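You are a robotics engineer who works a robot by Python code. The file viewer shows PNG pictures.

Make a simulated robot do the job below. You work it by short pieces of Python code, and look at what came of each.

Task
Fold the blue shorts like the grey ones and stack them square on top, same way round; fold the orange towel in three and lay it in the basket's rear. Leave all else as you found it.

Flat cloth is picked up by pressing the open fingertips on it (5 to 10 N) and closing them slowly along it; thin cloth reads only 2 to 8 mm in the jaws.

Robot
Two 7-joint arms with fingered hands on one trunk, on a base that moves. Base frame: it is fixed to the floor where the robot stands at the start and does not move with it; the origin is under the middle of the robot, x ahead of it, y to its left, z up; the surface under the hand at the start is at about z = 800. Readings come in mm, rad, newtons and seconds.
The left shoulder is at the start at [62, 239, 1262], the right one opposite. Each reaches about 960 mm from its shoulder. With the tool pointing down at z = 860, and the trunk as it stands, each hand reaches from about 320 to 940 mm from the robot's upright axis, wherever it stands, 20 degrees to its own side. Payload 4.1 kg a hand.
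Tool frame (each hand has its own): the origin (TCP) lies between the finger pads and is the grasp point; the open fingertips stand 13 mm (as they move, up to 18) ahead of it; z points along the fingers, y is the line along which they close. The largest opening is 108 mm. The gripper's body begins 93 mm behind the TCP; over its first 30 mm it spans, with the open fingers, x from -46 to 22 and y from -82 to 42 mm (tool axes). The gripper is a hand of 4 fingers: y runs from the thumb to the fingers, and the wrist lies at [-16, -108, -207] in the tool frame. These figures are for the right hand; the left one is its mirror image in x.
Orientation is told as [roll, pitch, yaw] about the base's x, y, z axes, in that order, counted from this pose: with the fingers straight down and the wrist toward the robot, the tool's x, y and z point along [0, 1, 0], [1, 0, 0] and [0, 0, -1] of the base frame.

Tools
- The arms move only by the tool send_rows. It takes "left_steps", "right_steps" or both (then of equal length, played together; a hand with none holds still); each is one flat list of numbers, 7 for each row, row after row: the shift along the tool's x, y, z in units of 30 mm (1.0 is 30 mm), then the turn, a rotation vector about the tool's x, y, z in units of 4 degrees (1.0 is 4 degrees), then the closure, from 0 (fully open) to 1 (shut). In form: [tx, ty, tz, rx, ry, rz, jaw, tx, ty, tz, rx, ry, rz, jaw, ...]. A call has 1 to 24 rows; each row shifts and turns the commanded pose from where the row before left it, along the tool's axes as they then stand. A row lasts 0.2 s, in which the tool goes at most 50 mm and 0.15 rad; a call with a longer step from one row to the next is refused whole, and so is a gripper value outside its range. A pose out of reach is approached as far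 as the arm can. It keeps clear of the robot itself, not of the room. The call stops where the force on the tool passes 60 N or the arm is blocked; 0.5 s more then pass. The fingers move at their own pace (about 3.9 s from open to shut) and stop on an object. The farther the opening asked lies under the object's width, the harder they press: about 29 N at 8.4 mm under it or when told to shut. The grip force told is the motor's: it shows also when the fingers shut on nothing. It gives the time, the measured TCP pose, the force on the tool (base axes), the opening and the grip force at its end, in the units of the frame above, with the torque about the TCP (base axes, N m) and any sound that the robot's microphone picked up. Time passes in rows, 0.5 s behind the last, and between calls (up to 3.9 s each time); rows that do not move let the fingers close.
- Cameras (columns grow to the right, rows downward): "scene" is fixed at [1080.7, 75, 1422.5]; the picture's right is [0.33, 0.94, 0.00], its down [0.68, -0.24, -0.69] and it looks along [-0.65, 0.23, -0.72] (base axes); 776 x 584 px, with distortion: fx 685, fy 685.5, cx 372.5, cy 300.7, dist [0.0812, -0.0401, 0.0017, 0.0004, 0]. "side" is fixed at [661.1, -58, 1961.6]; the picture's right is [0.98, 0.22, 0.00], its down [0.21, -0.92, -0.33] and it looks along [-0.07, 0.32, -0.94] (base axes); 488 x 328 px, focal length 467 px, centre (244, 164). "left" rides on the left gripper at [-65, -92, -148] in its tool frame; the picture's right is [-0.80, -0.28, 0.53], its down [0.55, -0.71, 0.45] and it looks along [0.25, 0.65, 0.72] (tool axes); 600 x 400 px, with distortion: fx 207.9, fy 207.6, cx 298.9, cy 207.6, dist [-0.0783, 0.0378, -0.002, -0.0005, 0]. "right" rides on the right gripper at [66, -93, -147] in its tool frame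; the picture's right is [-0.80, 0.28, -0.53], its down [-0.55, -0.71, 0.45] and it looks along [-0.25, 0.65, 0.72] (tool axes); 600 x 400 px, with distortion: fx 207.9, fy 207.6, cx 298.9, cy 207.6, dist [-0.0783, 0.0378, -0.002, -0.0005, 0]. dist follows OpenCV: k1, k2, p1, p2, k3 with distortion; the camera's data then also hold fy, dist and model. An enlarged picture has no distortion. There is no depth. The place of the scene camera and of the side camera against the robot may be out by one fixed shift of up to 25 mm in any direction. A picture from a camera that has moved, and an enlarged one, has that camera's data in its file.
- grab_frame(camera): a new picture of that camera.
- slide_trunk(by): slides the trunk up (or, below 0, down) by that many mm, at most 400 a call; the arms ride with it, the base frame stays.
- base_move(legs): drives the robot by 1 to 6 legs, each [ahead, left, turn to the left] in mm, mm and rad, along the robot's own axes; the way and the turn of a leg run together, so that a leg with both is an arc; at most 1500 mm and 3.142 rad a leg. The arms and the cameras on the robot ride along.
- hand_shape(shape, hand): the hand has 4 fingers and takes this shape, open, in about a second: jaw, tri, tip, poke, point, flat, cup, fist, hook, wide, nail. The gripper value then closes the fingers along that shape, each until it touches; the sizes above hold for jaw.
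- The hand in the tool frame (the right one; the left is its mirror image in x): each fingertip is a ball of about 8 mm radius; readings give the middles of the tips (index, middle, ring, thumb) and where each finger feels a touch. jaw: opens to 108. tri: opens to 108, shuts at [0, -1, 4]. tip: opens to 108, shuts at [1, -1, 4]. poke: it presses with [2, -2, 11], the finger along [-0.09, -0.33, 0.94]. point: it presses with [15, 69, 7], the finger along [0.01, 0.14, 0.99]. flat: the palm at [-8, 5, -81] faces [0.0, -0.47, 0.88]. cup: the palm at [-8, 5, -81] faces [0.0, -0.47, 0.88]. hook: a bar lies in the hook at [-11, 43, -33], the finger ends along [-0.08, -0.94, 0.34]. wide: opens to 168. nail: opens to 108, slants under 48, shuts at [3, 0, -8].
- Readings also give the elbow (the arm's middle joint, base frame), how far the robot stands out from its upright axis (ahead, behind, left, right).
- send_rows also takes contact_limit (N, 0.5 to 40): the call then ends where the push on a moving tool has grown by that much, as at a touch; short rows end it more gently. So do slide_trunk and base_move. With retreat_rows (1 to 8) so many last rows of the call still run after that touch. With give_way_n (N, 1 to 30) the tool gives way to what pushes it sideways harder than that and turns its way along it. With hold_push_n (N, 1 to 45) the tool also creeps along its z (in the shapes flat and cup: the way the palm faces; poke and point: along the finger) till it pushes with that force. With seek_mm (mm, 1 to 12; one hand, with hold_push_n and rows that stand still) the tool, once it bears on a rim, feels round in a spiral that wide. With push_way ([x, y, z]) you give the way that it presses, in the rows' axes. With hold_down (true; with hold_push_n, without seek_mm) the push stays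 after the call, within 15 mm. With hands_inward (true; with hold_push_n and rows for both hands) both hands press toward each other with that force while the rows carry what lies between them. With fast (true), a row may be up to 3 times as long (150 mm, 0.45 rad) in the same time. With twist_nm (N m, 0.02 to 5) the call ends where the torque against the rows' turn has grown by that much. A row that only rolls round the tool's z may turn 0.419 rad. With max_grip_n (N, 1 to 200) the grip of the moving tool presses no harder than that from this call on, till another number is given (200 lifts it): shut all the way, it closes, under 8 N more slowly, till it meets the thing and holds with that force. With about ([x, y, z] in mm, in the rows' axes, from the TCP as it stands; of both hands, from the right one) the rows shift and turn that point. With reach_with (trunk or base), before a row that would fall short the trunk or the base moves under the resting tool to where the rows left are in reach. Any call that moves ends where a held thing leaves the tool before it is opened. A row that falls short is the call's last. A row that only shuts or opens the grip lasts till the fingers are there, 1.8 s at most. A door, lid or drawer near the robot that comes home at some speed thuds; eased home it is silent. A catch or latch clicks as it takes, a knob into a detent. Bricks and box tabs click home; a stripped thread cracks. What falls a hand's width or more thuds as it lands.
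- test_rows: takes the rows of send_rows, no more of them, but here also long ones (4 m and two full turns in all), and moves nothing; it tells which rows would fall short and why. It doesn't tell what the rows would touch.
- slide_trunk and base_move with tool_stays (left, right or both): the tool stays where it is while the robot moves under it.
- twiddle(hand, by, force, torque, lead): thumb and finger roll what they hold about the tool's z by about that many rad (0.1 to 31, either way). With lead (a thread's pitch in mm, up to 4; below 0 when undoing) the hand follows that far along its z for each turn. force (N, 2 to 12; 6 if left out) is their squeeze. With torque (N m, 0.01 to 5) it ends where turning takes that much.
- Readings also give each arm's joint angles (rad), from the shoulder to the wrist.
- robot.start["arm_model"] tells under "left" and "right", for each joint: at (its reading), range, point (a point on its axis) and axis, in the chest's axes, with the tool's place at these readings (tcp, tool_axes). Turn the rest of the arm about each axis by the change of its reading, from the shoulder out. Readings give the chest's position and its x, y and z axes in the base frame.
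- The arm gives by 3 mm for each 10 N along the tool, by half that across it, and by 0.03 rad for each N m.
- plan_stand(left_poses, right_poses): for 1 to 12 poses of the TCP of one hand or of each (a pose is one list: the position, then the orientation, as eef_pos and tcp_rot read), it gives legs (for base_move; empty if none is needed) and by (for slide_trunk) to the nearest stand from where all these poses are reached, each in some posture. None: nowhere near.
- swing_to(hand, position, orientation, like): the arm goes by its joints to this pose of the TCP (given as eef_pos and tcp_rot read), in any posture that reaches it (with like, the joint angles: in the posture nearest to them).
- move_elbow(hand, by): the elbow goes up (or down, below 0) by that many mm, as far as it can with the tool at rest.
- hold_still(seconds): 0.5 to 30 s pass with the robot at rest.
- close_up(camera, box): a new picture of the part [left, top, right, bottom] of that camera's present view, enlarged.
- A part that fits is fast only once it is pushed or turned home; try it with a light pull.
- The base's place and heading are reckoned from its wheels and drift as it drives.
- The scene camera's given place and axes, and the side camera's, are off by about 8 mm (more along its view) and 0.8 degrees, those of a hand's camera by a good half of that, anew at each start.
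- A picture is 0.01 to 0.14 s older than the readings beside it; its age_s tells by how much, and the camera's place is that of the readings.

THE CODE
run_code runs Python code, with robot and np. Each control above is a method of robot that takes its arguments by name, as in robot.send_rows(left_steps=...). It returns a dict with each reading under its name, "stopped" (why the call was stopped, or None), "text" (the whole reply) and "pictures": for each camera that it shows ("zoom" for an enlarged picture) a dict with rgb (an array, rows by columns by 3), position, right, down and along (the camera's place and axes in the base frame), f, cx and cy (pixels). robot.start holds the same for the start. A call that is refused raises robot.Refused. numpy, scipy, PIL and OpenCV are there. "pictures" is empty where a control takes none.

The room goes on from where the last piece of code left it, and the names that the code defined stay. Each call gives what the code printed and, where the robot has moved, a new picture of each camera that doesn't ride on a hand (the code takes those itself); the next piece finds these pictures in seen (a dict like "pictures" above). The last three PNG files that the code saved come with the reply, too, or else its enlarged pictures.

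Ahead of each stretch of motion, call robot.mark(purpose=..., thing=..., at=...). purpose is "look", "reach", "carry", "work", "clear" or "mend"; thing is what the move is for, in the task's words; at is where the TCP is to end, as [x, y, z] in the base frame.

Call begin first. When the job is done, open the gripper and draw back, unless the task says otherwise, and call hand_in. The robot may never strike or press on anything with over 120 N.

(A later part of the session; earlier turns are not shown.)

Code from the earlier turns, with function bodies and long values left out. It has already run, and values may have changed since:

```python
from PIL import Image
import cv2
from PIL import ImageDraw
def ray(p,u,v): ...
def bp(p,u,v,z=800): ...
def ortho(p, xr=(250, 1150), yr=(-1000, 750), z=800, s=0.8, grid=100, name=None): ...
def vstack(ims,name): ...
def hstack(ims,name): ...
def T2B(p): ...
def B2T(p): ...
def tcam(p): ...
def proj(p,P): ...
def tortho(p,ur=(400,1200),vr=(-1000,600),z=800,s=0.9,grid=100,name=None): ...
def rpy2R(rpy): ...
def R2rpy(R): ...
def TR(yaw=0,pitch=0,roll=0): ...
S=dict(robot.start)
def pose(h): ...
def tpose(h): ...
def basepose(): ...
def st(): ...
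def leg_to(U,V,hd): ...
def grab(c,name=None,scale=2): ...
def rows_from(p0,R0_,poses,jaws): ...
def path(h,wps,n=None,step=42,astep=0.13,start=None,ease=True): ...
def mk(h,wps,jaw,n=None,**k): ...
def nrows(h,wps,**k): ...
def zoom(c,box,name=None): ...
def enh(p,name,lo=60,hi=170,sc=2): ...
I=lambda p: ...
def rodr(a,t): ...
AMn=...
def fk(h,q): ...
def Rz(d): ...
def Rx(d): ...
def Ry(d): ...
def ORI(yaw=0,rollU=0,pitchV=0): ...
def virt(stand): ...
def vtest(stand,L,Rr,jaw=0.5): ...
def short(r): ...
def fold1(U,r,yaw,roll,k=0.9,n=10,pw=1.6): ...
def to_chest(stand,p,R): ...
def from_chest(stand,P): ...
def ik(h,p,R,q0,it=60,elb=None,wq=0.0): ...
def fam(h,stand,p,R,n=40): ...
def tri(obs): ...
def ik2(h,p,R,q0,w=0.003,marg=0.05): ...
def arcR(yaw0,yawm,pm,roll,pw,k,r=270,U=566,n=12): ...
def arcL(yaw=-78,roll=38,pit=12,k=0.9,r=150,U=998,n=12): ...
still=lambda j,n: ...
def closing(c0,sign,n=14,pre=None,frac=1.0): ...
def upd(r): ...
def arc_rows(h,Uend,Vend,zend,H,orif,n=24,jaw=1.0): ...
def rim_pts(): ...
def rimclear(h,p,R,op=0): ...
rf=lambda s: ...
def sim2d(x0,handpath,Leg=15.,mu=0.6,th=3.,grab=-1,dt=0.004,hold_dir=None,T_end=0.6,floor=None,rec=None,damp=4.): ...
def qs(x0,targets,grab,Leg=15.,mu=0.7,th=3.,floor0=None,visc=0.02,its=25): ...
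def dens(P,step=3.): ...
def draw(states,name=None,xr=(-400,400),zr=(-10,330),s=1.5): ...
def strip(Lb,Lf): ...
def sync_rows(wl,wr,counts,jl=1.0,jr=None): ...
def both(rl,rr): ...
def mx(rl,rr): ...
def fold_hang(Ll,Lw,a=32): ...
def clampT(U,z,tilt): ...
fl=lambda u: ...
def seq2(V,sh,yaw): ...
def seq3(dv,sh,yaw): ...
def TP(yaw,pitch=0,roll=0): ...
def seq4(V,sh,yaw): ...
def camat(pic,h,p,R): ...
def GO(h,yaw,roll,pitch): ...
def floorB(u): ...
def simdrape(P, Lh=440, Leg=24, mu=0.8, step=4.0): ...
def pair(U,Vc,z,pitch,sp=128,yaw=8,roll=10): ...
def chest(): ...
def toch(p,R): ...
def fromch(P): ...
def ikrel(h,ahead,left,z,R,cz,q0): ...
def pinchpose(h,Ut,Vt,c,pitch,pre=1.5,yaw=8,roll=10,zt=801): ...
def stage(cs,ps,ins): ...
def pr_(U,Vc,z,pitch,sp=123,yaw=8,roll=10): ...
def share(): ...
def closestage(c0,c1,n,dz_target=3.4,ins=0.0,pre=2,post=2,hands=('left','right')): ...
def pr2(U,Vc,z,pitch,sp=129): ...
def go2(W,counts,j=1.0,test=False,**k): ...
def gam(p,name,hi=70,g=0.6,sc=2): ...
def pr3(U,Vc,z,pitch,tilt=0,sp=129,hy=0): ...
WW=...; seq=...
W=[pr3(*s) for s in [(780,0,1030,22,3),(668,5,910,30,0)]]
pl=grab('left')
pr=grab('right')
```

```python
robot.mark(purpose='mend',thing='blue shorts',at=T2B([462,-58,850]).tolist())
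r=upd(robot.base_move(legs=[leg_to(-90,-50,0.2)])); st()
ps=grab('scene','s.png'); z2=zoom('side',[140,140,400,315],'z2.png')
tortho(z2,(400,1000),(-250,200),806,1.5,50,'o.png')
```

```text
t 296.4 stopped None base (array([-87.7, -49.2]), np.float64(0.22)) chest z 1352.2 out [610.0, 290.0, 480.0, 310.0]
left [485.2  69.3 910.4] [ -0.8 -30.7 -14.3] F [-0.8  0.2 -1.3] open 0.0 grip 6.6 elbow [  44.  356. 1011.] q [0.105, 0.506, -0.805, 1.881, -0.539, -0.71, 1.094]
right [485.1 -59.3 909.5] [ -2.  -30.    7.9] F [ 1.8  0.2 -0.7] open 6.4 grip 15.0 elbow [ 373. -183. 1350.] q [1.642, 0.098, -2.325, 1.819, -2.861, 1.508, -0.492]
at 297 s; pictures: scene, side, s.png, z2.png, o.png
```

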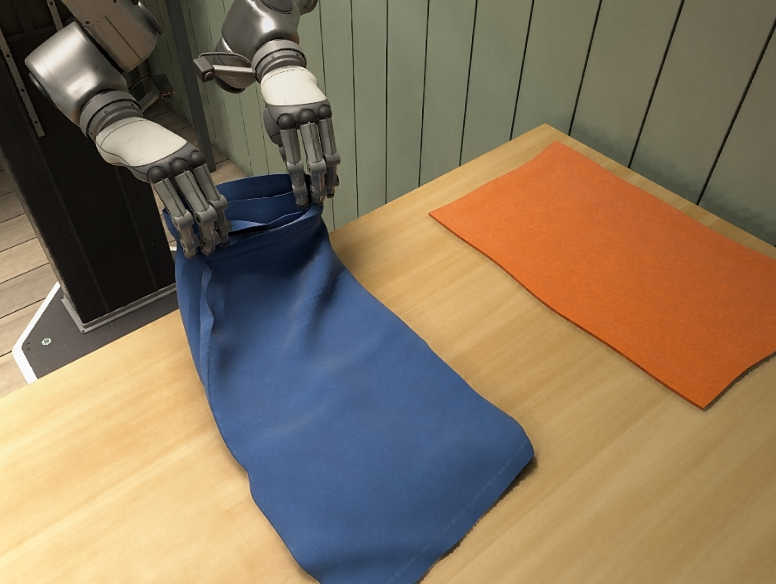

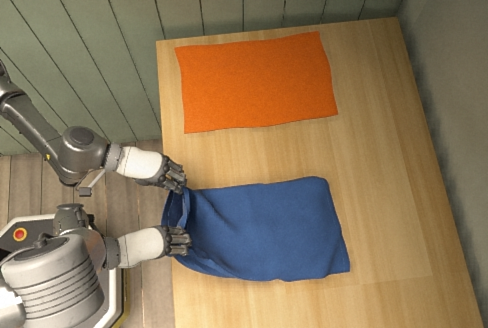

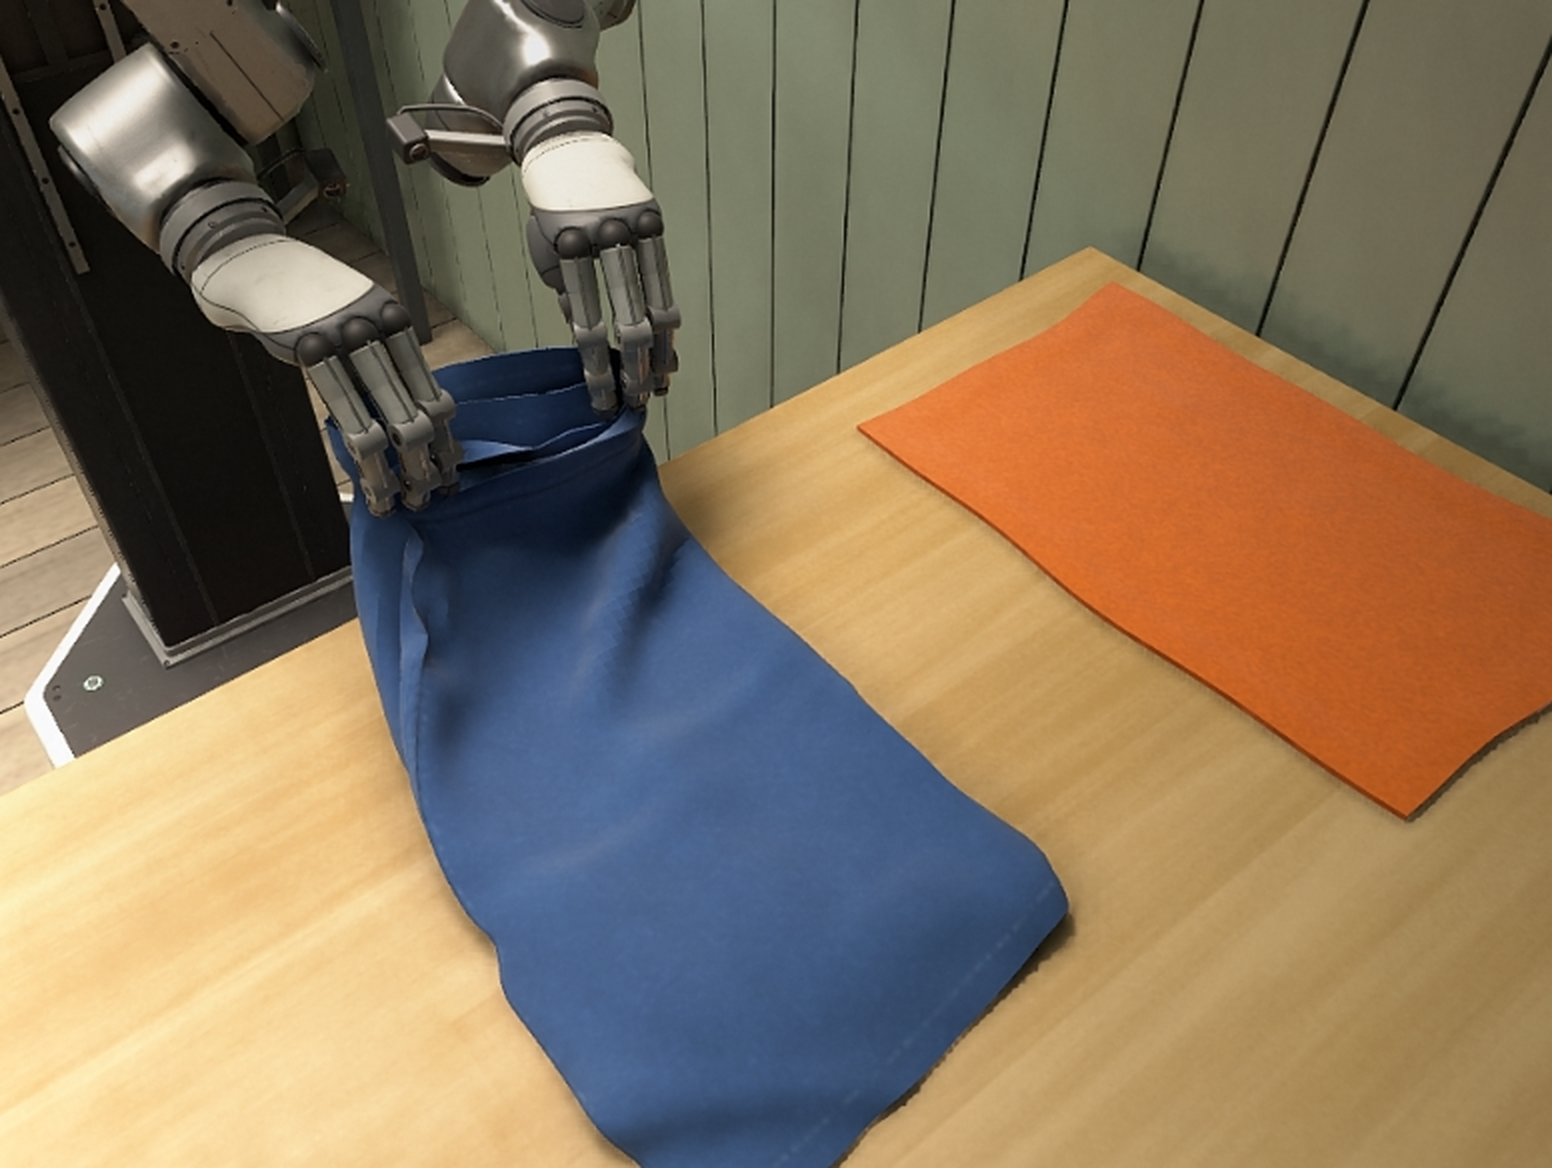

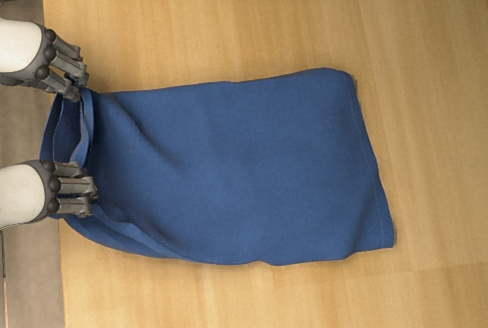

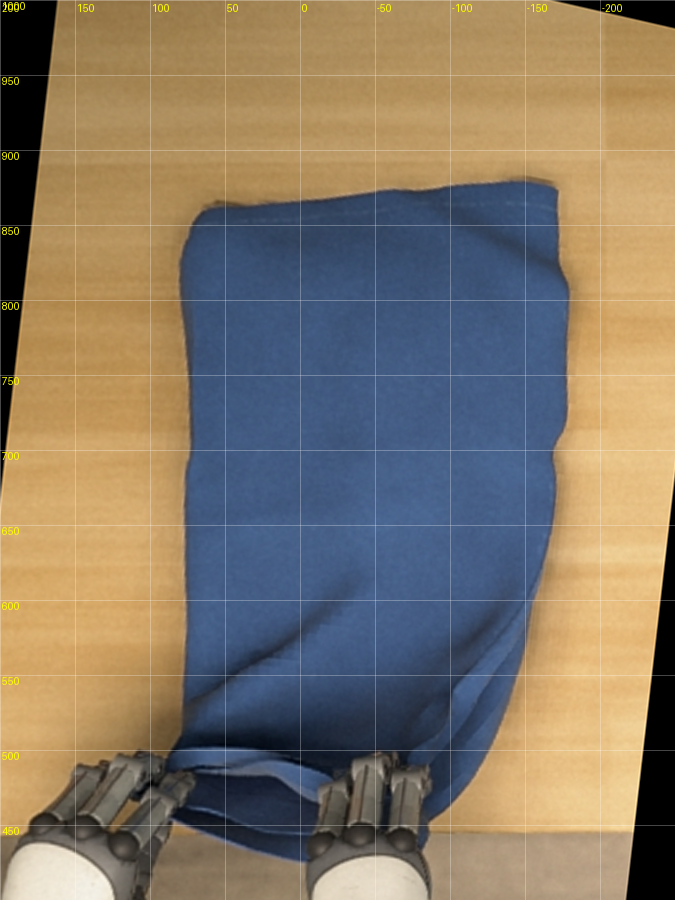

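```python
robot.mark(purpose='clear',thing='blue shorts',at=T2B([370,-59,850]).tolist())
r=upd(robot.slide_trunk(by=-62)); st()
W=[pr3(468,5,838,27,0),pr3(462,5,842,25,0)]
r=go2(W,[3,9],j=[1,1,0.45])
if r is not None:
    r=upd(robot.base_move(legs=[leg_to(-190,-50,0.2)])); st()
ps=grab('scene','s.png'); z2=zoom('side',[140,140,400,315],'z2.png')
tortho(z2,(350,950),(-250,200),806,1.5,50,'o.png')
```

```text
t 297.8 stopped None base (array([-87.5, -49.3]), np.float64(0.22)) chest z 1290.3 out [610.0, 290.0, 480.0, 310.0]
left [484.6  68.8 849.4] [ -0.8 -30.8 -14.3] F [ 0.1 -0.8 -0.4] open 0.0 grip 6.5 elbow [ 44. 357. 949.] q [0.105, 0.508, -0.806, 1.881, -0.539, -0.712, 1.096]
right [484.6 -59.9 848.8] [ -2.  -30.1   7.9] F [ 1.2 -1.6  0.7] open 6.0 grip 15.0 elbow [ 374. -183. 1289.] q [1.644, 0.098, -2.327, 1.822, -2.861, 1.51, -0.49]
[(9, np.float64(1.0)), (9, np.float64(1.0))] every row is in reach
t 301.4 stopped None base (array([-87.5, -49.3]), np.float64(0.22)) chest z 1291.3 out [610.0, 290.0, 490.0, 310.0]
left [461.8  69.8 841.1] [ -2.  -25.9 -13.4] F [0.6 1.  0. ] open 57.3 grip 0.1 elbow [ 41. 366. 954.] q [0.098, 0.536, -0.841, 1.946, -0.447, -0.805, 1.061]
right [462.1 -59.  840.8] [ -1.2 -24.9   7.5] F [ 1.3 -0.9 -1.4] open 56.8 grip 0.1 elbow [ 378. -201. 1288.] q [1.621, 0.147, -2.269, 1.864, -2.847, 1.468, -0.548]
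t 303.4 stopped None base (array([-195. ,  -48.6]), np.float64(-0.06)) chest z 1291.2 out [610.0, 290.0, 490.0, 310.0]
left [358.   68.1 840.4] [ -2.5 -25.9 -13.3] F [-0.1  0.3  0. ] open 57.5 grip 0.1 elbow [-64. 366. 954.] q [0.098, 0.534, -0.84, 1.943, -0.445, -0.798, 1.065]
right [357.6 -60.7 840.4] [ -1.2 -24.9   7.4] F [ 0.5 -1.   0.9] open 56.8 grip 0.1 elbow [ 272. -203. 1288.] q [1.621, 0.147, -2.269, 1.862, -2.847, 1.468, -0.548]
at 304 s; pictures: scene, side, s.png, z2.png, o.png
```

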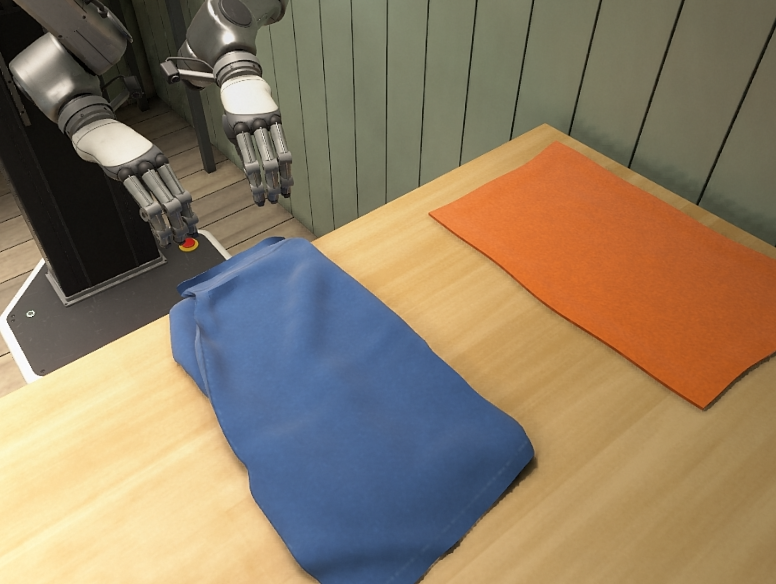

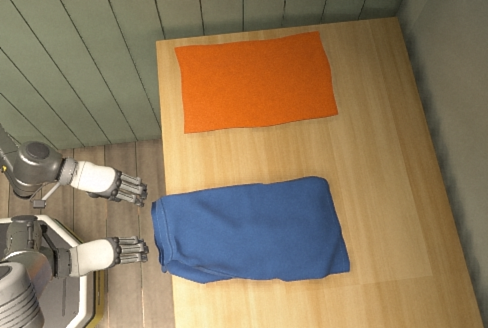

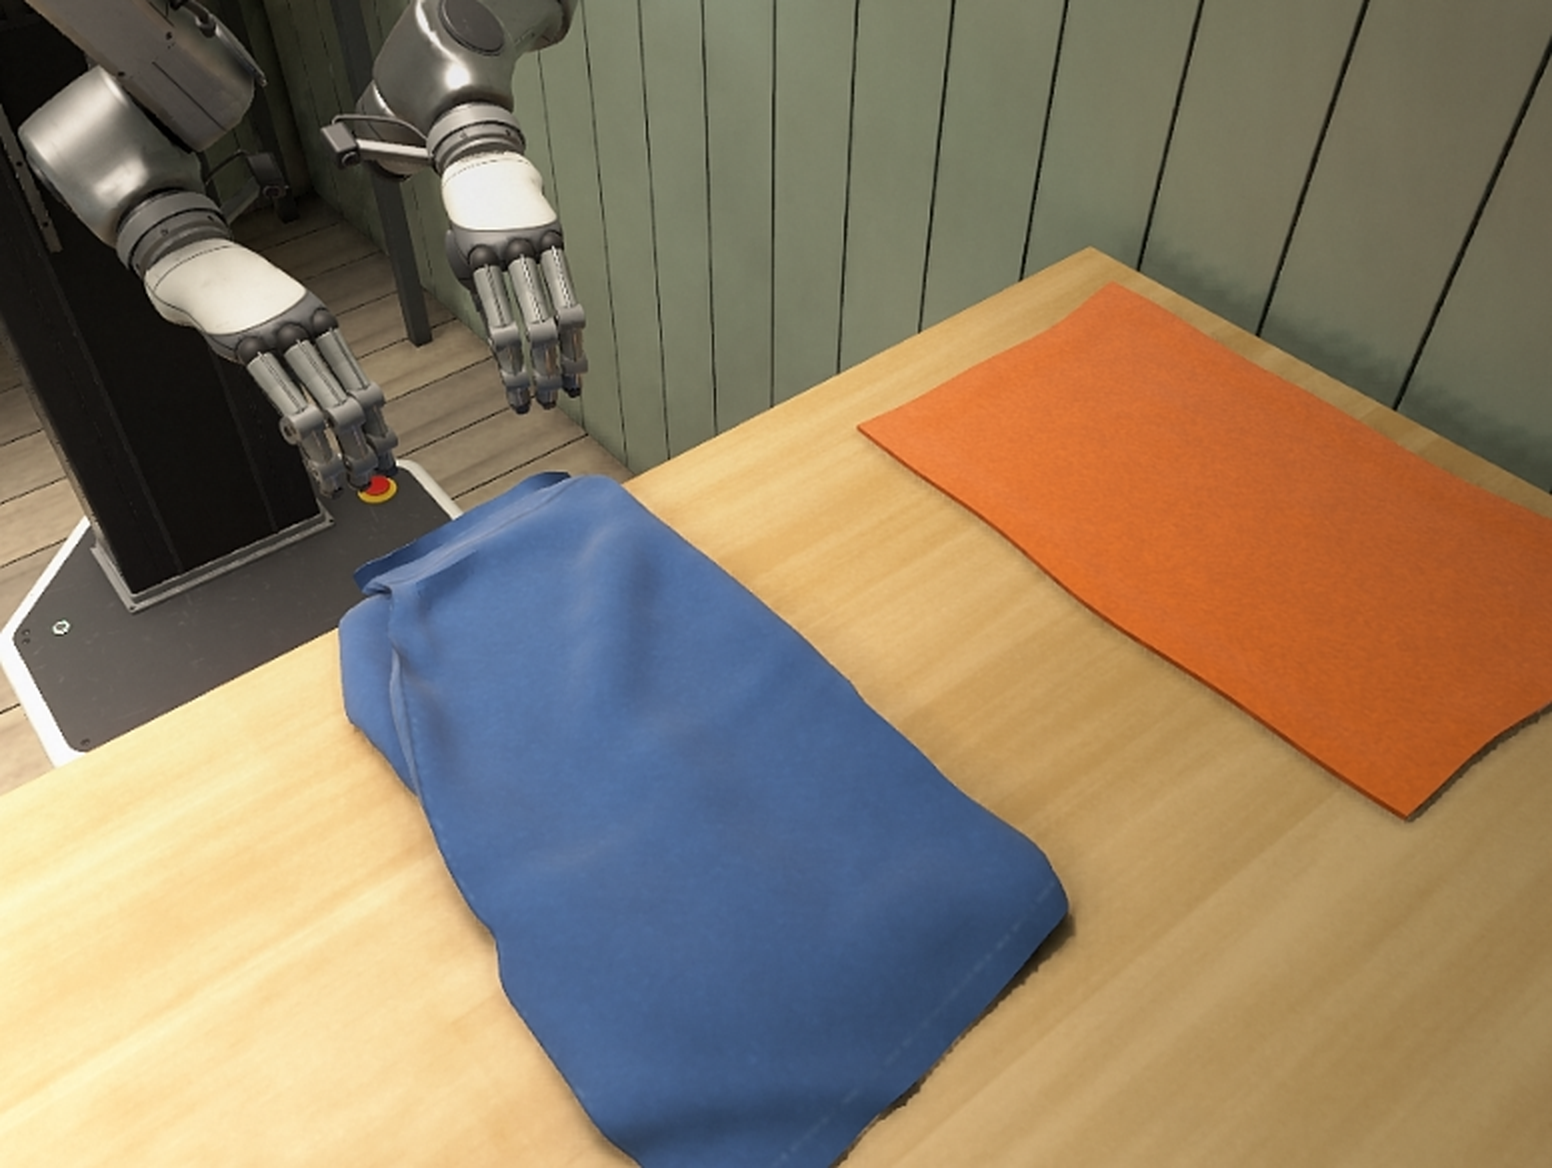

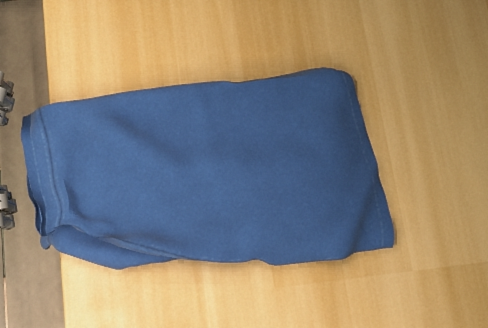

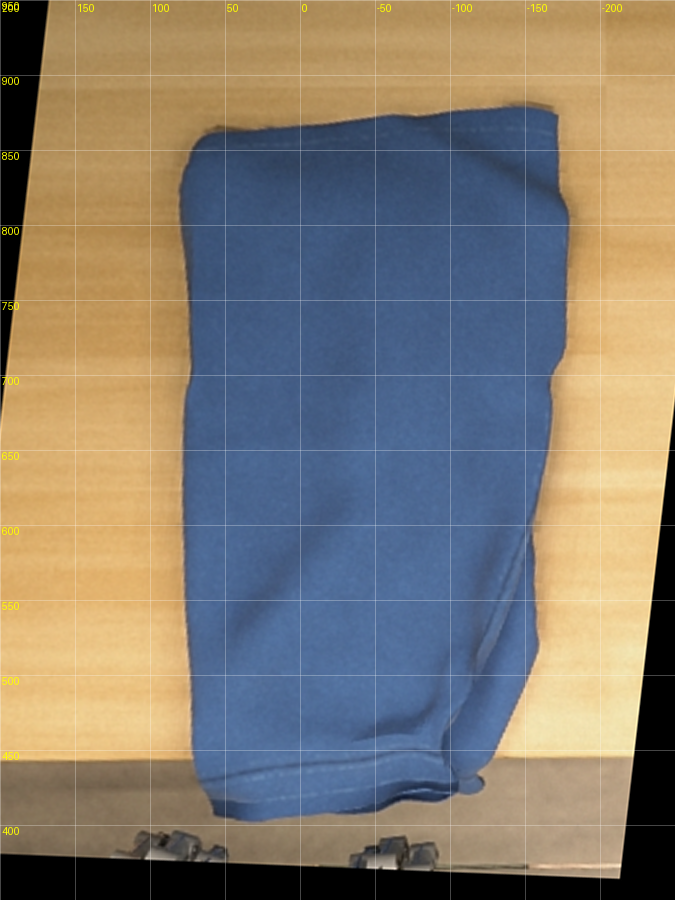

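```python
pl=grab('left','l.png'); pr=grab('right','r.png')
z1=zoom('scene',[150,220,330,400],'z1.png')
```

```text
at 304 s; pictures: l.png, r.png, z1.png
```

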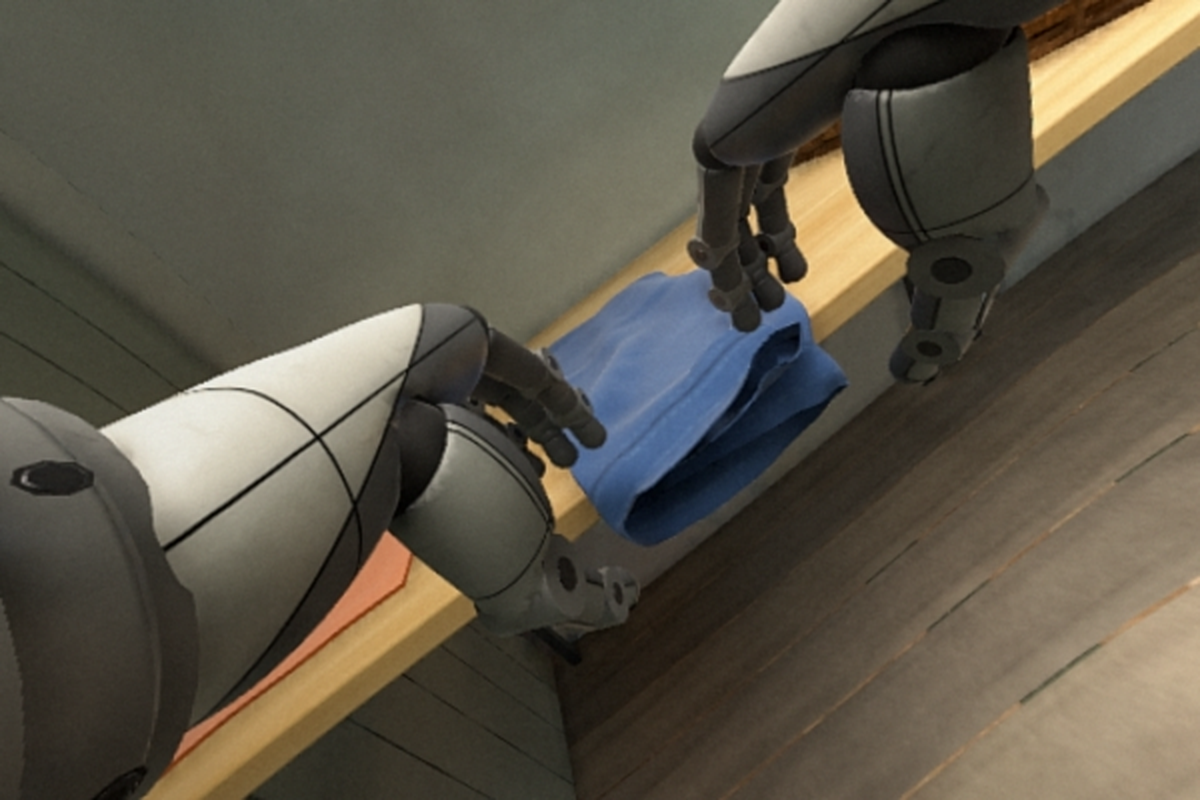

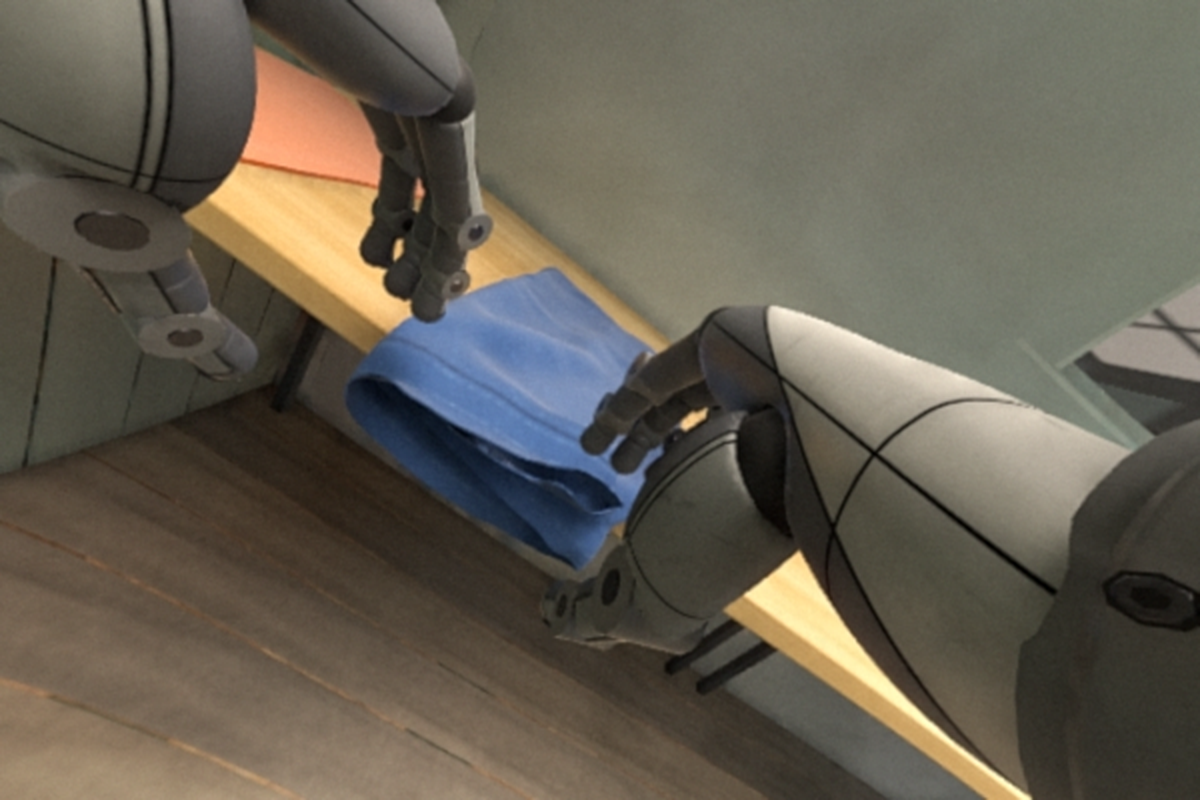

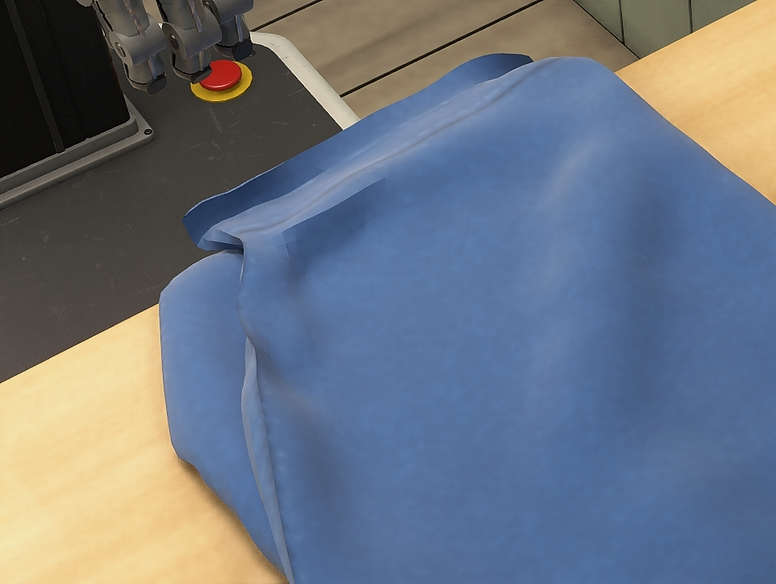

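```python
zl=zoom('left',[280,130,460,290],'zl.png'); zr=zoom('right',[160,150,340,300],'zr.png'); zs=zoom('side',[140,190,220,290],'zs.png')
for p in (zl,zr,zs): print(p['rgb'].shape)
```

```text
(396, 600, 3)
(396, 600, 3)
(328, 488, 3)
at 304 s; pictures: zl.png, zr.png, zs.png
```

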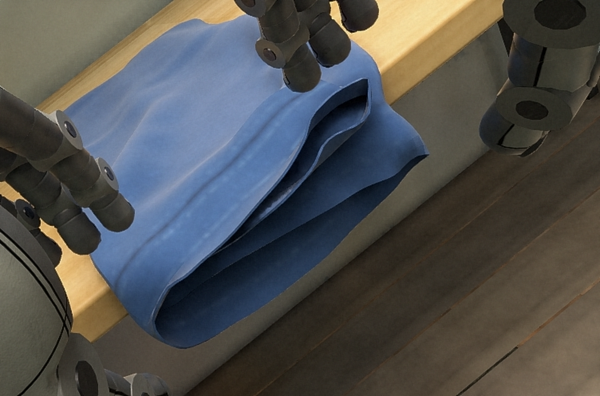

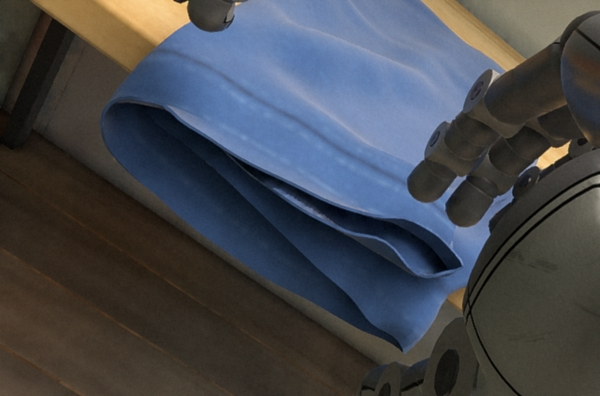

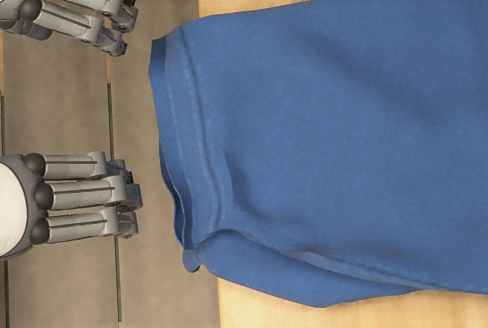

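```python
print('upper corner',tri([(zl,367,82),(zr,461,267)]),tri([(zl,367,82),(zr,461,267),(zs,196,248)]))
print('under corner',tri([(zl,428,154),(zr,405,351)]),tri([(zl,428,154),(zr,405,351),(zs,188,268)]))
print('fold',tri([(zl,156,320),(zr,103,115)]),tri([(zl,156,320),(zr,103,115),(zs,155,40)]))
for p,uv in [(pl,(575,55)),(pl,(150,345)),(pr,(105,101)),(pr,(440,335))]: print(B2T(bp(p,*uv,801)).round())
ims=[]
for p in (zl,zr):
    # elevation view of the plane U=412
    vs=np.arange(110,-160,-0.5); zz_=np.arange(860,720,-0.5); V_,Z_=np.meshgrid(vs,zz_)
    X=T2B(np.stack([np.full_like(V_,412),V_,Z_],-1))-np.array(p['position'])
    d=X@np.array(p['along']); u=X@np.array(p['right'])/d*p['f']+p['cx']; v=X@np.array(p['down'])/d*p['f']+p['cy']
    im=Image.fromarray(cv2.remap(p['rgb'],u.astype(np.float32),v.astype(np.float32),cv2.INTER_CUBIC)); dr=ImageDraw.Draw(im)
    for g in range(100,-160,-25): dr.line([((110-g)*2,0),((110-g)*2,280)],fill=(255,255,0),width=1); dr.text(((110-g)*2+2,0),str(g),fill='yellow')
    for g in range(850,720,-25): dr.line([(0,(860-g)*2),(540,(860-g)*2)],fill=(255,255,0)); dr.text((0,(860-g)*2),str(g),fill='yellow')
    ims.append(im)
hstack(ims,'h.png')
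```

```text
upper corner (array([ 456.4, -109. ,  788.5]), [3.0, 3.0]) (array([ 433.3, -100.8,  800.7]), [6.2, 2.0, 5.5])
under corner (array([ 441.5, -116.1,  730.5]), [3.7, 3.7]) (array([ 418.9, -107.3,  748.1]), [7.2, 2.1, 6.3])
fold (array([387. ,  68.5, 791.3]), [7.5, 7.5]) (array([403.1,  70.2, 778.4]), [8.6, 8.0, 5.6])
[ 391. -290.  801.]
[464. 348. 801.]
[421. 191. 801.]
[ 466. -388.  801.]
at 304 s; pictures: h.png
```

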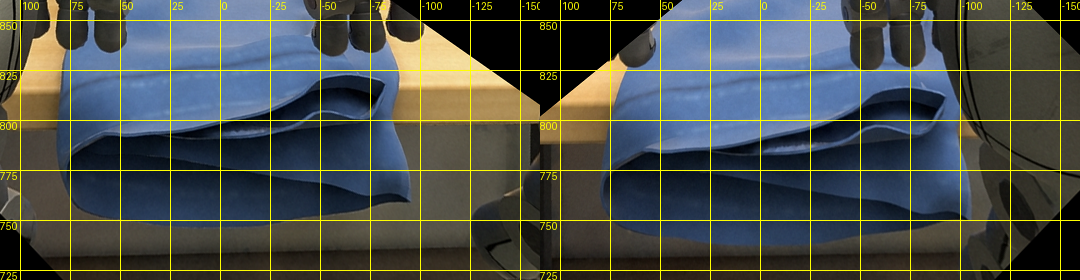

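```python
a=tortho(pl,(360,520),(-330,330),801,1.8,20); b=tortho(pr,(360,520),(-330,330),801,1.8,20)
vstack([a if isinstance(a,Image.Image) else Image.fromarray(a), b if isinstance(b,Image.Image) else Image.fromarray(b)],'o.png')
def ikst(h,stand,p,R,q0):
    P,Q=virt(stand)(T2B(p),R); q,e,pts=ik2(h,*toch(B2T(P),Q),np.array(q0,float))
    b,hd=basepose(); el=fromch(pts[3])+[stand[0]-b[0],stand[1]-b[1],stand[3]-S['chest position'][2]]
    return q.round(2),round(e,1),el.round()
for cz in (1290,1180,1100):
  for bu in (-195,-260):
    for pt,z,U in [(40,830,450),(70,780,440),(70,800,405)]:
        print(cz,bu,pt,'R',*ikst('right',(bu,-50,0,cz),[U,-80,z],TP(10,pt),[0.4,0.6,-0.9,1.9,-0.4,-0.7,1.1]),'L',*ikst('left',(bu,-50,0,cz),[U,50,z],TP(-10,pt),[0.4,0.6,-0.9,1.9,-0.4,-0.7,1.1]))
```

```text
1290 -195 40 R [ 0.31  0.33 -0.93  1.46 -0.99 -0.72  1.59] 0.0 [  18. -381.  943.] L [ 0.22  0.41 -0.8   1.52 -0.99 -0.58  1.57] 0.0 [-13. 317. 944.]
1290 -195 70 R [ 0.57  0.29 -1.53  0.83 -1.47 -1.33  2.62] 0.0 [  95. -348.  975.] L [ 0.54  0.43 -1.51  0.91 -1.51 -1.32  2.69] 0.0 [ 88. 301. 986.]
1290 -195 70 R [ 0.51  0.36 -1.47  1.04 -1.52 -1.33  2.49] 0.0 [  75. -379.  970.] L [ 0.48  0.5  -1.45  1.11 -1.55 -1.32  2.57] 0.0 [ 66. 331. 984.]
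1290 -260 40 R [ 0.44  0.29 -0.91  1.26 -0.98 -0.63  1.67] 0.0 [   2. -362.  961.] L [ 0.35  0.36 -0.76  1.32 -0.99 -0.49  1.62] 0.0 [-29. 296. 955.]
1290 -260 70 R [ 0.68  0.18 -1.61  0.55 -1.38 -1.28  2.8 ] 0.0 [  61. -303.  992.] L [ 0.65  0.33 -1.57  0.66 -1.44 -1.27  2.85] 0.0 [ 58. 260. 998.]
1290 -260 70 R [ 0.61  0.3  -1.5   0.84 -1.45 -1.28  2.62] 0.0 [  46. -349.  986.] L [ 0.59  0.44 -1.48  0.92 -1.49 -1.27  2.69] 0.0 [ 39. 302. 997.]
1180 -195 40 R [ 0.36  0.35 -0.89  1.78 -0.67 -0.91  1.21] 0.0 [  36. -388.  843.] L [ 0.29  0.48 -0.81  1.86 -0.61 -0.82  1.21] 0.0 [ 14. 340. 853.]
1180 -195 70 R [ 0.53  0.46 -1.31  1.31 -1.49 -1.18  2.29] 0.0 [  86. -414.  879.] L [ 0.49  0.6  -1.29  1.38 -1.52 -1.16  2.38] 0.0 [ 72. 366. 897.]
1180 -195 70 R [ 0.46  0.49 -1.27  1.46 -1.5  -1.17  2.18] 0.0 [  62. -429.  871.] L [ 0.42  0.64 -1.25  1.53 -1.53 -1.15  2.28] 0.0 [ 46. 383. 892.]
1180 -260 40 R [ 0.47  0.33 -0.85  1.6  -0.62 -0.82  1.25] 0.0 [  14. -374.  861.] L [ 0.41  0.45 -0.78  1.67 -0.56 -0.74  1.23] 0.0 [ -6. 324. 867.]
1180 -260 70 R [ 0.64  0.41 -1.33  1.12 -1.44 -1.13  2.42] 0.0 [  60. -390.  899.] L [ 0.61  0.55 -1.31  1.19 -1.47 -1.11  2.5 ] 0.0 [ 48. 342. 912.]
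1180 -260 70 R [ 0.57  0.46 -1.27  1.3  -1.46 -1.13  2.29] 0.0 [  37. -411.  889.] L [ 0.54  0.6  -1.25  1.36 -1.49 -1.1   2.38] 0.0 [ 22. 364. 906.]
1100 -195 40 R [ 0.47  0.38 -0.88  1.96 -0.5  -1.11  1.09] 0.0 [  76. -394.  785.] L [ 0.41  0.55 -0.82  2.04 -0.43 -1.03  1.11] 0.0 [ 55. 356. 801.]
1100 -195 70 R [ 0.48  0.5  -1.15  1.56 -1.43 -1.05  2.06] 0.0 [  74. -433.  799.] L [ 0.44  0.66 -1.11  1.62 -1.46 -1.02  2.17] 0.0 [ 55. 388. 821.]
1100 -195 70 R [ 0.41  0.51 -1.12  1.7  -1.43 -1.05  1.94] 0.0 [  48. -440.  788.] L [ 0.36  0.67 -1.07  1.76 -1.45 -1.01  2.06] 0.0 [ 27. 397. 813.]
1100 -260 40 R [ 0.57  0.38 -0.85  1.78 -0.43 -1.    1.12] 0.0 [  48. -386.  808.] L [ 0.52  0.53 -0.8   1.86 -0.36 -0.93  1.13] 0.0 [ 29. 344. 819.]
1100 -260 70 R [ 0.6   0.48 -1.16  1.38 -1.39 -1.01  2.18] 0.0 [  51. -416.  821.] L [ 0.57  0.62 -1.13  1.44 -1.42 -0.98  2.28] 0.0 [ 34. 369. 838.]
1100 -260 70 R [ 0.52  0.49 -1.11  1.54 -1.39 -1.    2.05] 0.0 [  25. -428.  807.] L [ 0.48  0.65 -1.07  1.6  -1.42 -0.96  2.16] 0.0 [  6. 382. 827.]
at 304 s; pictures: o.png
```

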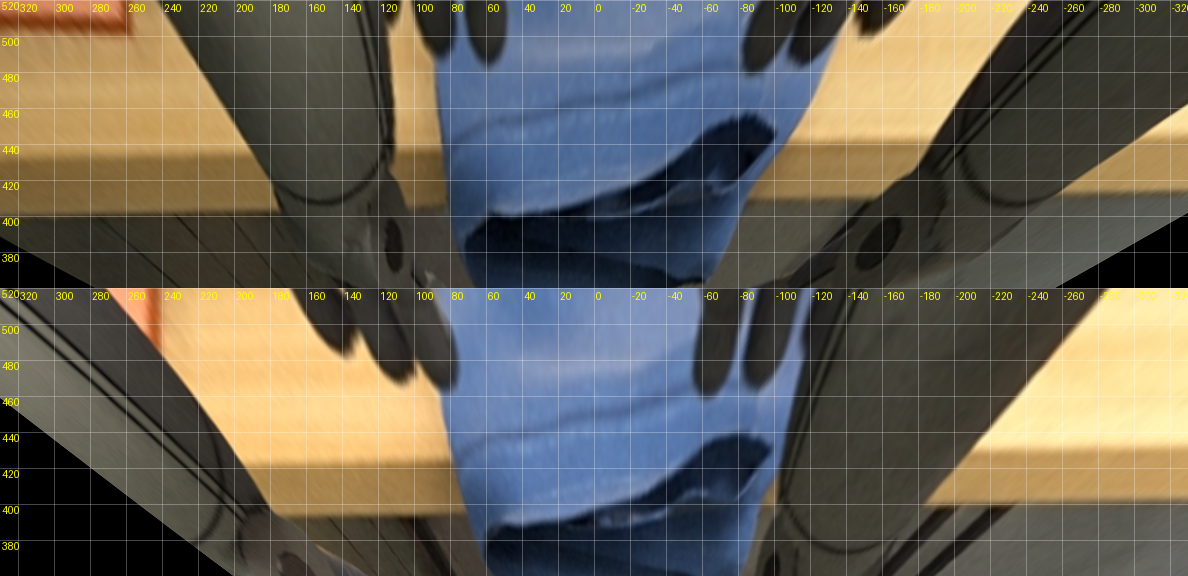

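```python
qr=np.array(S['right_joint angles'])
def swingcheck(h,q0,q1,n=11):
    for s in np.linspace(0,1,n):
        P,Q,pt,_=fk(h,q0+(q1-q0)*s); print('   ',fromch(P).round(),'wrist',fromch(pt[5]).round(),'elbow',fromch(pt[3]).round())
for tg in [([375,-95,850],TP(10,40)),([340,-200,900],TP(10,40))]:
  for q0 in ([0.31,0.33,-0.93,1.46,-0.99,-0.72,1.59],[0.9,0.7,-1.5,1.8,-0.6,-0.9,1.9]):
    q,e,pts=ik2('right',*toch(*tg),np.array(q0)); print(q.round(2),round(e,1)); swingcheck('right',qr,q,9)
```

```text
[ 0.17  0.41 -0.97  1.72 -0.99 -0.82  1.49] 0.0
    [356. -62. 842.] wrist [173. -98. 984.] elbow [ 273. -204. 1287.]
    [221. -16. 766.] wrist [124. -68. 972.] elbow [ 269. -232. 1225.]
    [100.  59. 765.] wrist [ 91. -39. 977.] elbow [ 254. -261. 1165.]
    [ 35. 141. 823.] wrist [ 77. -18. 990.] elbow [ 227. -290. 1109.]
    [ 48. 202. 906.] wrist [  83.   -8. 1002.] elbow [ 191. -318. 1058.]
    [128. 214. 970.] wrist [ 104.  -15. 1007.] elbow [ 144. -345. 1014.]
    [241. 165. 984.] wrist [131. -41. 999.] elbow [  90. -370.  978.]
    [337.  56. 939.] wrist [155. -86. 975.] elbow [  29. -393.  953.]
    [375. -95. 850.] wrist [ 165. -148.  939.] elbow [ -37. -413.  938.]
[ 0.63  0.62 -1.57  1.75 -0.8  -1.24  1.93] 0.0
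    [356. -62. 842.] wrist [173. -98. 984.] elbow [ 273. -204. 1287.]
    [245. -52. 768.] wrist [144. -93. 976.] elbow [ 274. -237. 1248.]
    [138.  -7. 754.] wrist [123. -86. 974.] elbow [ 269. -271. 1210.]
    [ 76.  57. 788.] wrist [112. -80. 975.] elbow [ 257. -305. 1172.]
    [ 78. 113. 845.] wrist [110. -77. 978.] elbow [ 238. -339. 1137.]
    [138. 137. 894.] wrist [119. -80. 977.] elbow [ 213. -372. 1105.]
    [231. 112. 913.] wrist [133. -93. 972.] elbow [ 183. -404. 1076.]
    [321.  32. 896.] wrist [ 150. -115.  959.] elbow [ 148. -434. 1053.]
    [375. -95. 850.] wrist [ 165. -148.  939.] elbow [ 110. -463. 1035.]
[ 0.07  0.7  -0.9   2.01 -0.88 -0.81  1.48] 0.0
    [356. -62. 842.] wrist [173. -98. 984.] elbow [ 273. -204. 1287.]
    [211. -29. 767.] wrist [120. -79. 977.] elbow [ 271. -247. 1224.]
    [ 84.  36. 775.] wrist [ 87. -62. 988.] elbow [ 254. -291. 1163.]
    [ 24. 108. 844.] wrist [  75.  -54. 1005.] elbow [ 223. -334. 1107.]
    [ 46. 152. 930.] wrist [  82.  -61. 1020.] elbow [ 179. -376. 1059.]
    [130. 145. 991.] wrist [ 100.  -85. 1026.] elbow [ 125. -416. 1021.]
    [ 235.   76. 1004.] wrist [ 119. -127. 1022.] elbow [  62. -453.  994.]
    [316. -45. 967.] wrist [ 132. -184. 1008.] elbow [  -7. -485.  982.]
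    [ 340. -200.  900.] wrist [ 130. -253.  989.] elbow [ -77. -514.  984.]
[ 0.58  0.94 -1.56  2.03 -0.85 -1.21  1.97] 0.0
    [356. -62. 842.] wrist [173. -98. 984.] elbow [ 273. -204. 1287.]
    [242. -66. 771.] wrist [ 143. -106.  980.] elbow [ 276. -253. 1250.]
    [134. -34. 762.] wrist [ 122. -113.  982.] elbow [ 270. -302. 1214.]
    [ 73.  16. 802.] wrist [ 109. -120.  989.] elbow [ 253. -352. 1179.]
    [ 75.  57. 861.] wrist [ 106. -132.  995.] elbow [ 228. -400. 1149.]
    [132.  66. 912.] wrist [ 109. -150. 1000.] elbow [ 196. -445. 1124.]
    [217.  25. 935.] wrist [ 117. -176. 1000.] elbow [ 157. -488. 1106.]
    [296. -66. 928.] wrist [ 125. -211.  996.] elbow [ 113. -528. 1097.]
    [ 340. -200.  900.] wrist [ 130. -253.  989.] elbow [  67. -563. 1096.]
at 304 s; pictures: none, as the robot has not moved
```

```python
Rs=[([400,-80,820],TP(10,40)),([450,-75,830],TP(10,40)),([400,-85,850],TP(10,45)),([400,-85,760],TP(10,65)),([450,-80,765],TP(10,65)),([405,-80,800],TP(10,65)),([420,-80,950],TP(10,35))]
Ls=[([420,55,760],TP(-12,65)),([440,55,770],TP(-12,65)),([405,55,800],TP(-12,65)),([405,55,800],TP(-12,65)),([405,55,800],TP(-12,65)),([405,55,800],TP(-12,65)),([420,55,950],TP(-12,35))]
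for cz in (1200,1120,1050,980):
    for bu in (-195,-150):
        print(cz,bu,short(vtest((bu,-50,0,cz),Ls,Rs))[:330])
```

```text
1200 -195 right hand would fall short: row 4, 5, 6, 7 (row 4: joint 3, 5 at its end (1 is at the shoulder); short by 77.0 mm and 0.297 rad; another posture of the arm reaches the last pose; )
1200 -150 right hand would fall short: row 4, 5, 6, 7 (row 4: joint 3, 5, 6 at its end (1 is at the shoulder); short by 61.0 mm and 0.244 rad; another posture of the arm reaches the last pose; )
1120 -195 right hand would fall short: row 4, 5, 6 (row 4: joint 3, 5 at its end (1 is at the shoulder); short by 38.0 mm and 0.157 rad; another posture of the arm reaches the last pose; )
1120 -150 right hand would fall short: row 4, 5, 6, 7 (row 4: the arm would meet the robot's body; short by 55.0 mm and 0.227 rad; another posture of the arm reaches the last pose; )
1050 -195 right hand would fall short: row 4, 5, 6 (row 4: the arm would meet the robot's body; short by 22.0 mm and 0.087 rad; another posture of the arm reaches the last pose; )
1050 -150 right hand would fall short: row 4, 5, 6, 7 (row 4: the arm would meet the robot's body; short by 50.0 mm and 0.192 rad; another posture of the arm reaches the last pose; )
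980 -195 right hand would fall short: row 4, 5, 6 (row 4: the arm would meet the robot's body; short by 15.0 mm and 0.052 rad; another posture of the arm reaches the last pose; )
980 -150 right hand would fall short: row 4, 5, 6 (row 4: the arm would meet the robot's body; short by 39.0 mm and 0.157 rad; another posture of the arm reaches the last pose; )
at 304 s; pictures: scene, side
```

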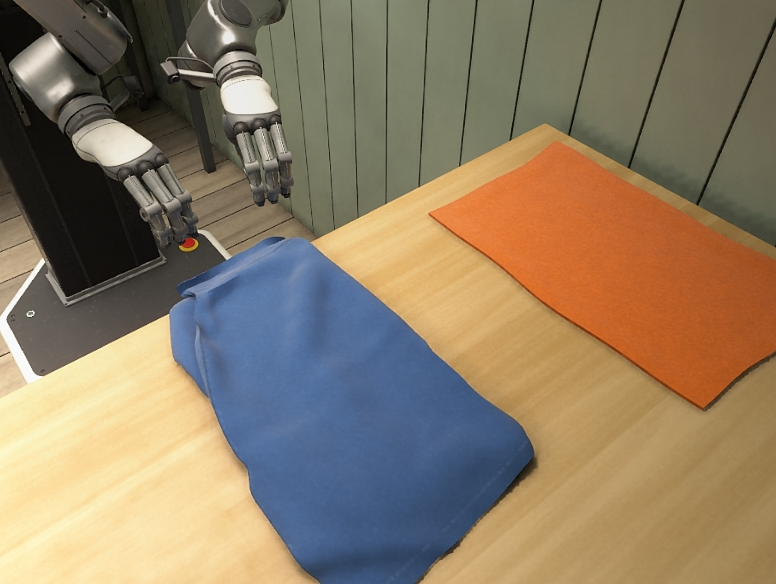

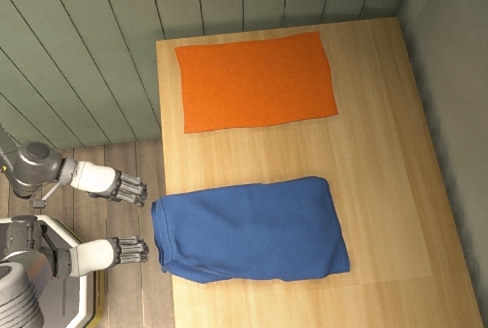

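```python
from scipy.optimize import minimize
tgR=([365,-100,845],TP(14,40))
qf,e,_=ik2('right',*toch(*tgR),np.array([0.5,0.5,-1.2,1.7,-0.8,-1.0,1.7])); print(qf.round(2),e)
rg=AMn['right']['rg']
def pathpts(qs_,n=10):
    out=[]
    for a,b in zip(qs_[:-1],qs_[1:]):
        for s in np.linspace(0,1,n):
            P,Q,pt,_=fk('right',a+(b-a)*s); out.append((fromch(P),fromch(pt[5]),fromch(P+Q@np.array([66,-93,-147.]))))
    return np.array(out)
def cost(qm):
    X=pathpts([qr,qm,qf]); T=X[:,0]
    L=np.linalg.norm(np.diff(T,axis=0),axis=1).sum()
    pen=(np.maximum(T[:,0]-365,0)**2).sum()+(np.maximum(T[:,1]+55,0)**2).sum()+(np.maximum(X[:,1,1]+90,0)**2).sum()+(np.maximum(X[:,2,1]+10,0)**2).sum()
    return L+0.3*pen+20*np.linalg.norm(qm-(qr+qf)/2)**2
best=None
for k in range(4):
    s=minimize(cost,(qr+qf)/2+np.random.randn(7)*0.2,bounds=[(a+0.1,b-0.1) for a,b in rg],method='L-BFGS-B',options=dict(maxiter=60))
    if best is None or s.fun<best.fun: best=s
qm=best.x; print(best.fun,qm.round(2)); swingcheck('right',qr,qm,6); swingcheck('right',qm,qf,6)
```

```text
[ 0.38  0.6  -1.27  1.75 -0.94 -0.96  1.76] 0.0015986121707938614
432.1276806450751 [ 1.05  0.87 -1.87  1.5  -2.27 -0.25  0.41]
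    [356. -62. 842.] wrist [173. -98. 984.] elbow [ 273. -204. 1287.]
    [325. -73. 783.] wrist [ 195. -117.  973.] elbow [ 279. -267. 1261.]
    [299. -72. 753.] wrist [ 218. -149.  959.] elbow [ 272. -332. 1235.]
    [296. -71. 754.] wrist [ 239. -195.  944.] elbow [ 253. -395. 1212.]
    [321. -89. 778.] wrist [ 254. -255.  929.] elbow [ 223. -455. 1195.]
    [ 365. -144.  817.] wrist [ 260. -327.  917.] elbow [ 184. -510. 1185.]
    [ 365. -144.  817.] wrist [ 260. -327.  917.] elbow [ 184. -510. 1185.]
    [351. -86. 845.] wrist [ 224. -273.  908.] elbow [ 166. -504. 1139.]
    [352. -59. 869.] wrist [ 196. -228.  910.] elbow [ 141. -498. 1096.]
    [361. -56. 879.] wrist [ 177. -195.  918.] elbow [ 110. -490. 1056.]
    [368. -72. 871.] wrist [ 165. -175.  928.] elbow [  74. -481. 1020.]
    [ 365. -100.  845.] wrist [ 159. -168.  934.] elbow [  32. -471.  989.]
at 304 s; pictures: none, as the robot has not moved
```

```python
def qpose(h,q):
    P,Q,_,_=fk(h,q); A=np.array(S['chest axes'],float); return T2B(fromch(P)),A.T@Q
robot.mark(purpose='mend',thing='blue shorts',at=T2B(tgR[0]).tolist())
P,Q=qpose('right',qm)
r=upd(robot.swing_to(hand='right',position=P.tolist(),orientation=R2rpy(Q).tolist(),like=qm.tolist())); st()
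r=upd(robot.swing_to(hand='right',position=T2B(tgR[0]).tolist(),orientation=R2rpy(tgR[1]).tolist(),like=qf.tolist())); st()
pl=grab('left'); pr=grab('right'); hstack([I(pl),I(pr)],'h.png')
```

```text
t 307.0 stopped None base (array([-194.9,  -48.5]), np.float64(-0.06)) chest z 1291.0 out [610.0, 290.0, 490.0, 550.0]
left [357.5  67.  840.9] [ -2.4 -25.9 -13.3] F [ 1.7 -0.9  0.1] open 57.5 grip 0.2 elbow [-64. 366. 954.] q [0.098, 0.536, -0.84, 1.944, -0.445, -0.799, 1.065]
right [ 365.4 -144.3  816.5] [-123.3   85.2  119.5] F [-1.5 -3.2 -4. ] open 56.9 grip 0.0 elbow [ 183. -509. 1187.] q [1.052, 0.871, -1.881, 1.503, -2.243, -0.264, 0.386]
t 308.9 stopped None base (array([-194.9,  -48.5]), np.float64(-0.06)) chest z 1290.6 out [610.0, 290.0, 490.0, 500.0]
left [357.4  67.2 841. ] [ -2.4 -25.9 -13.3] F [ 1.5 -1.1  0.5] open 57.5 grip 0.1 elbow [-63. 365. 954.] q [0.099, 0.536, -0.84, 1.943, -0.442, -0.799, 1.065]
right [ 364.7 -100.4  845.5] [  0.4 -39.8  14. ] F [ 0.6 -1.4  0.1] open 56.9 grip 0.0 elbow [  22. -471.  985.] q [0.354, 0.599, -1.237, 1.758, -0.941, -0.935, 1.731]
at 309 s; pictures: scene, side, h.png
```

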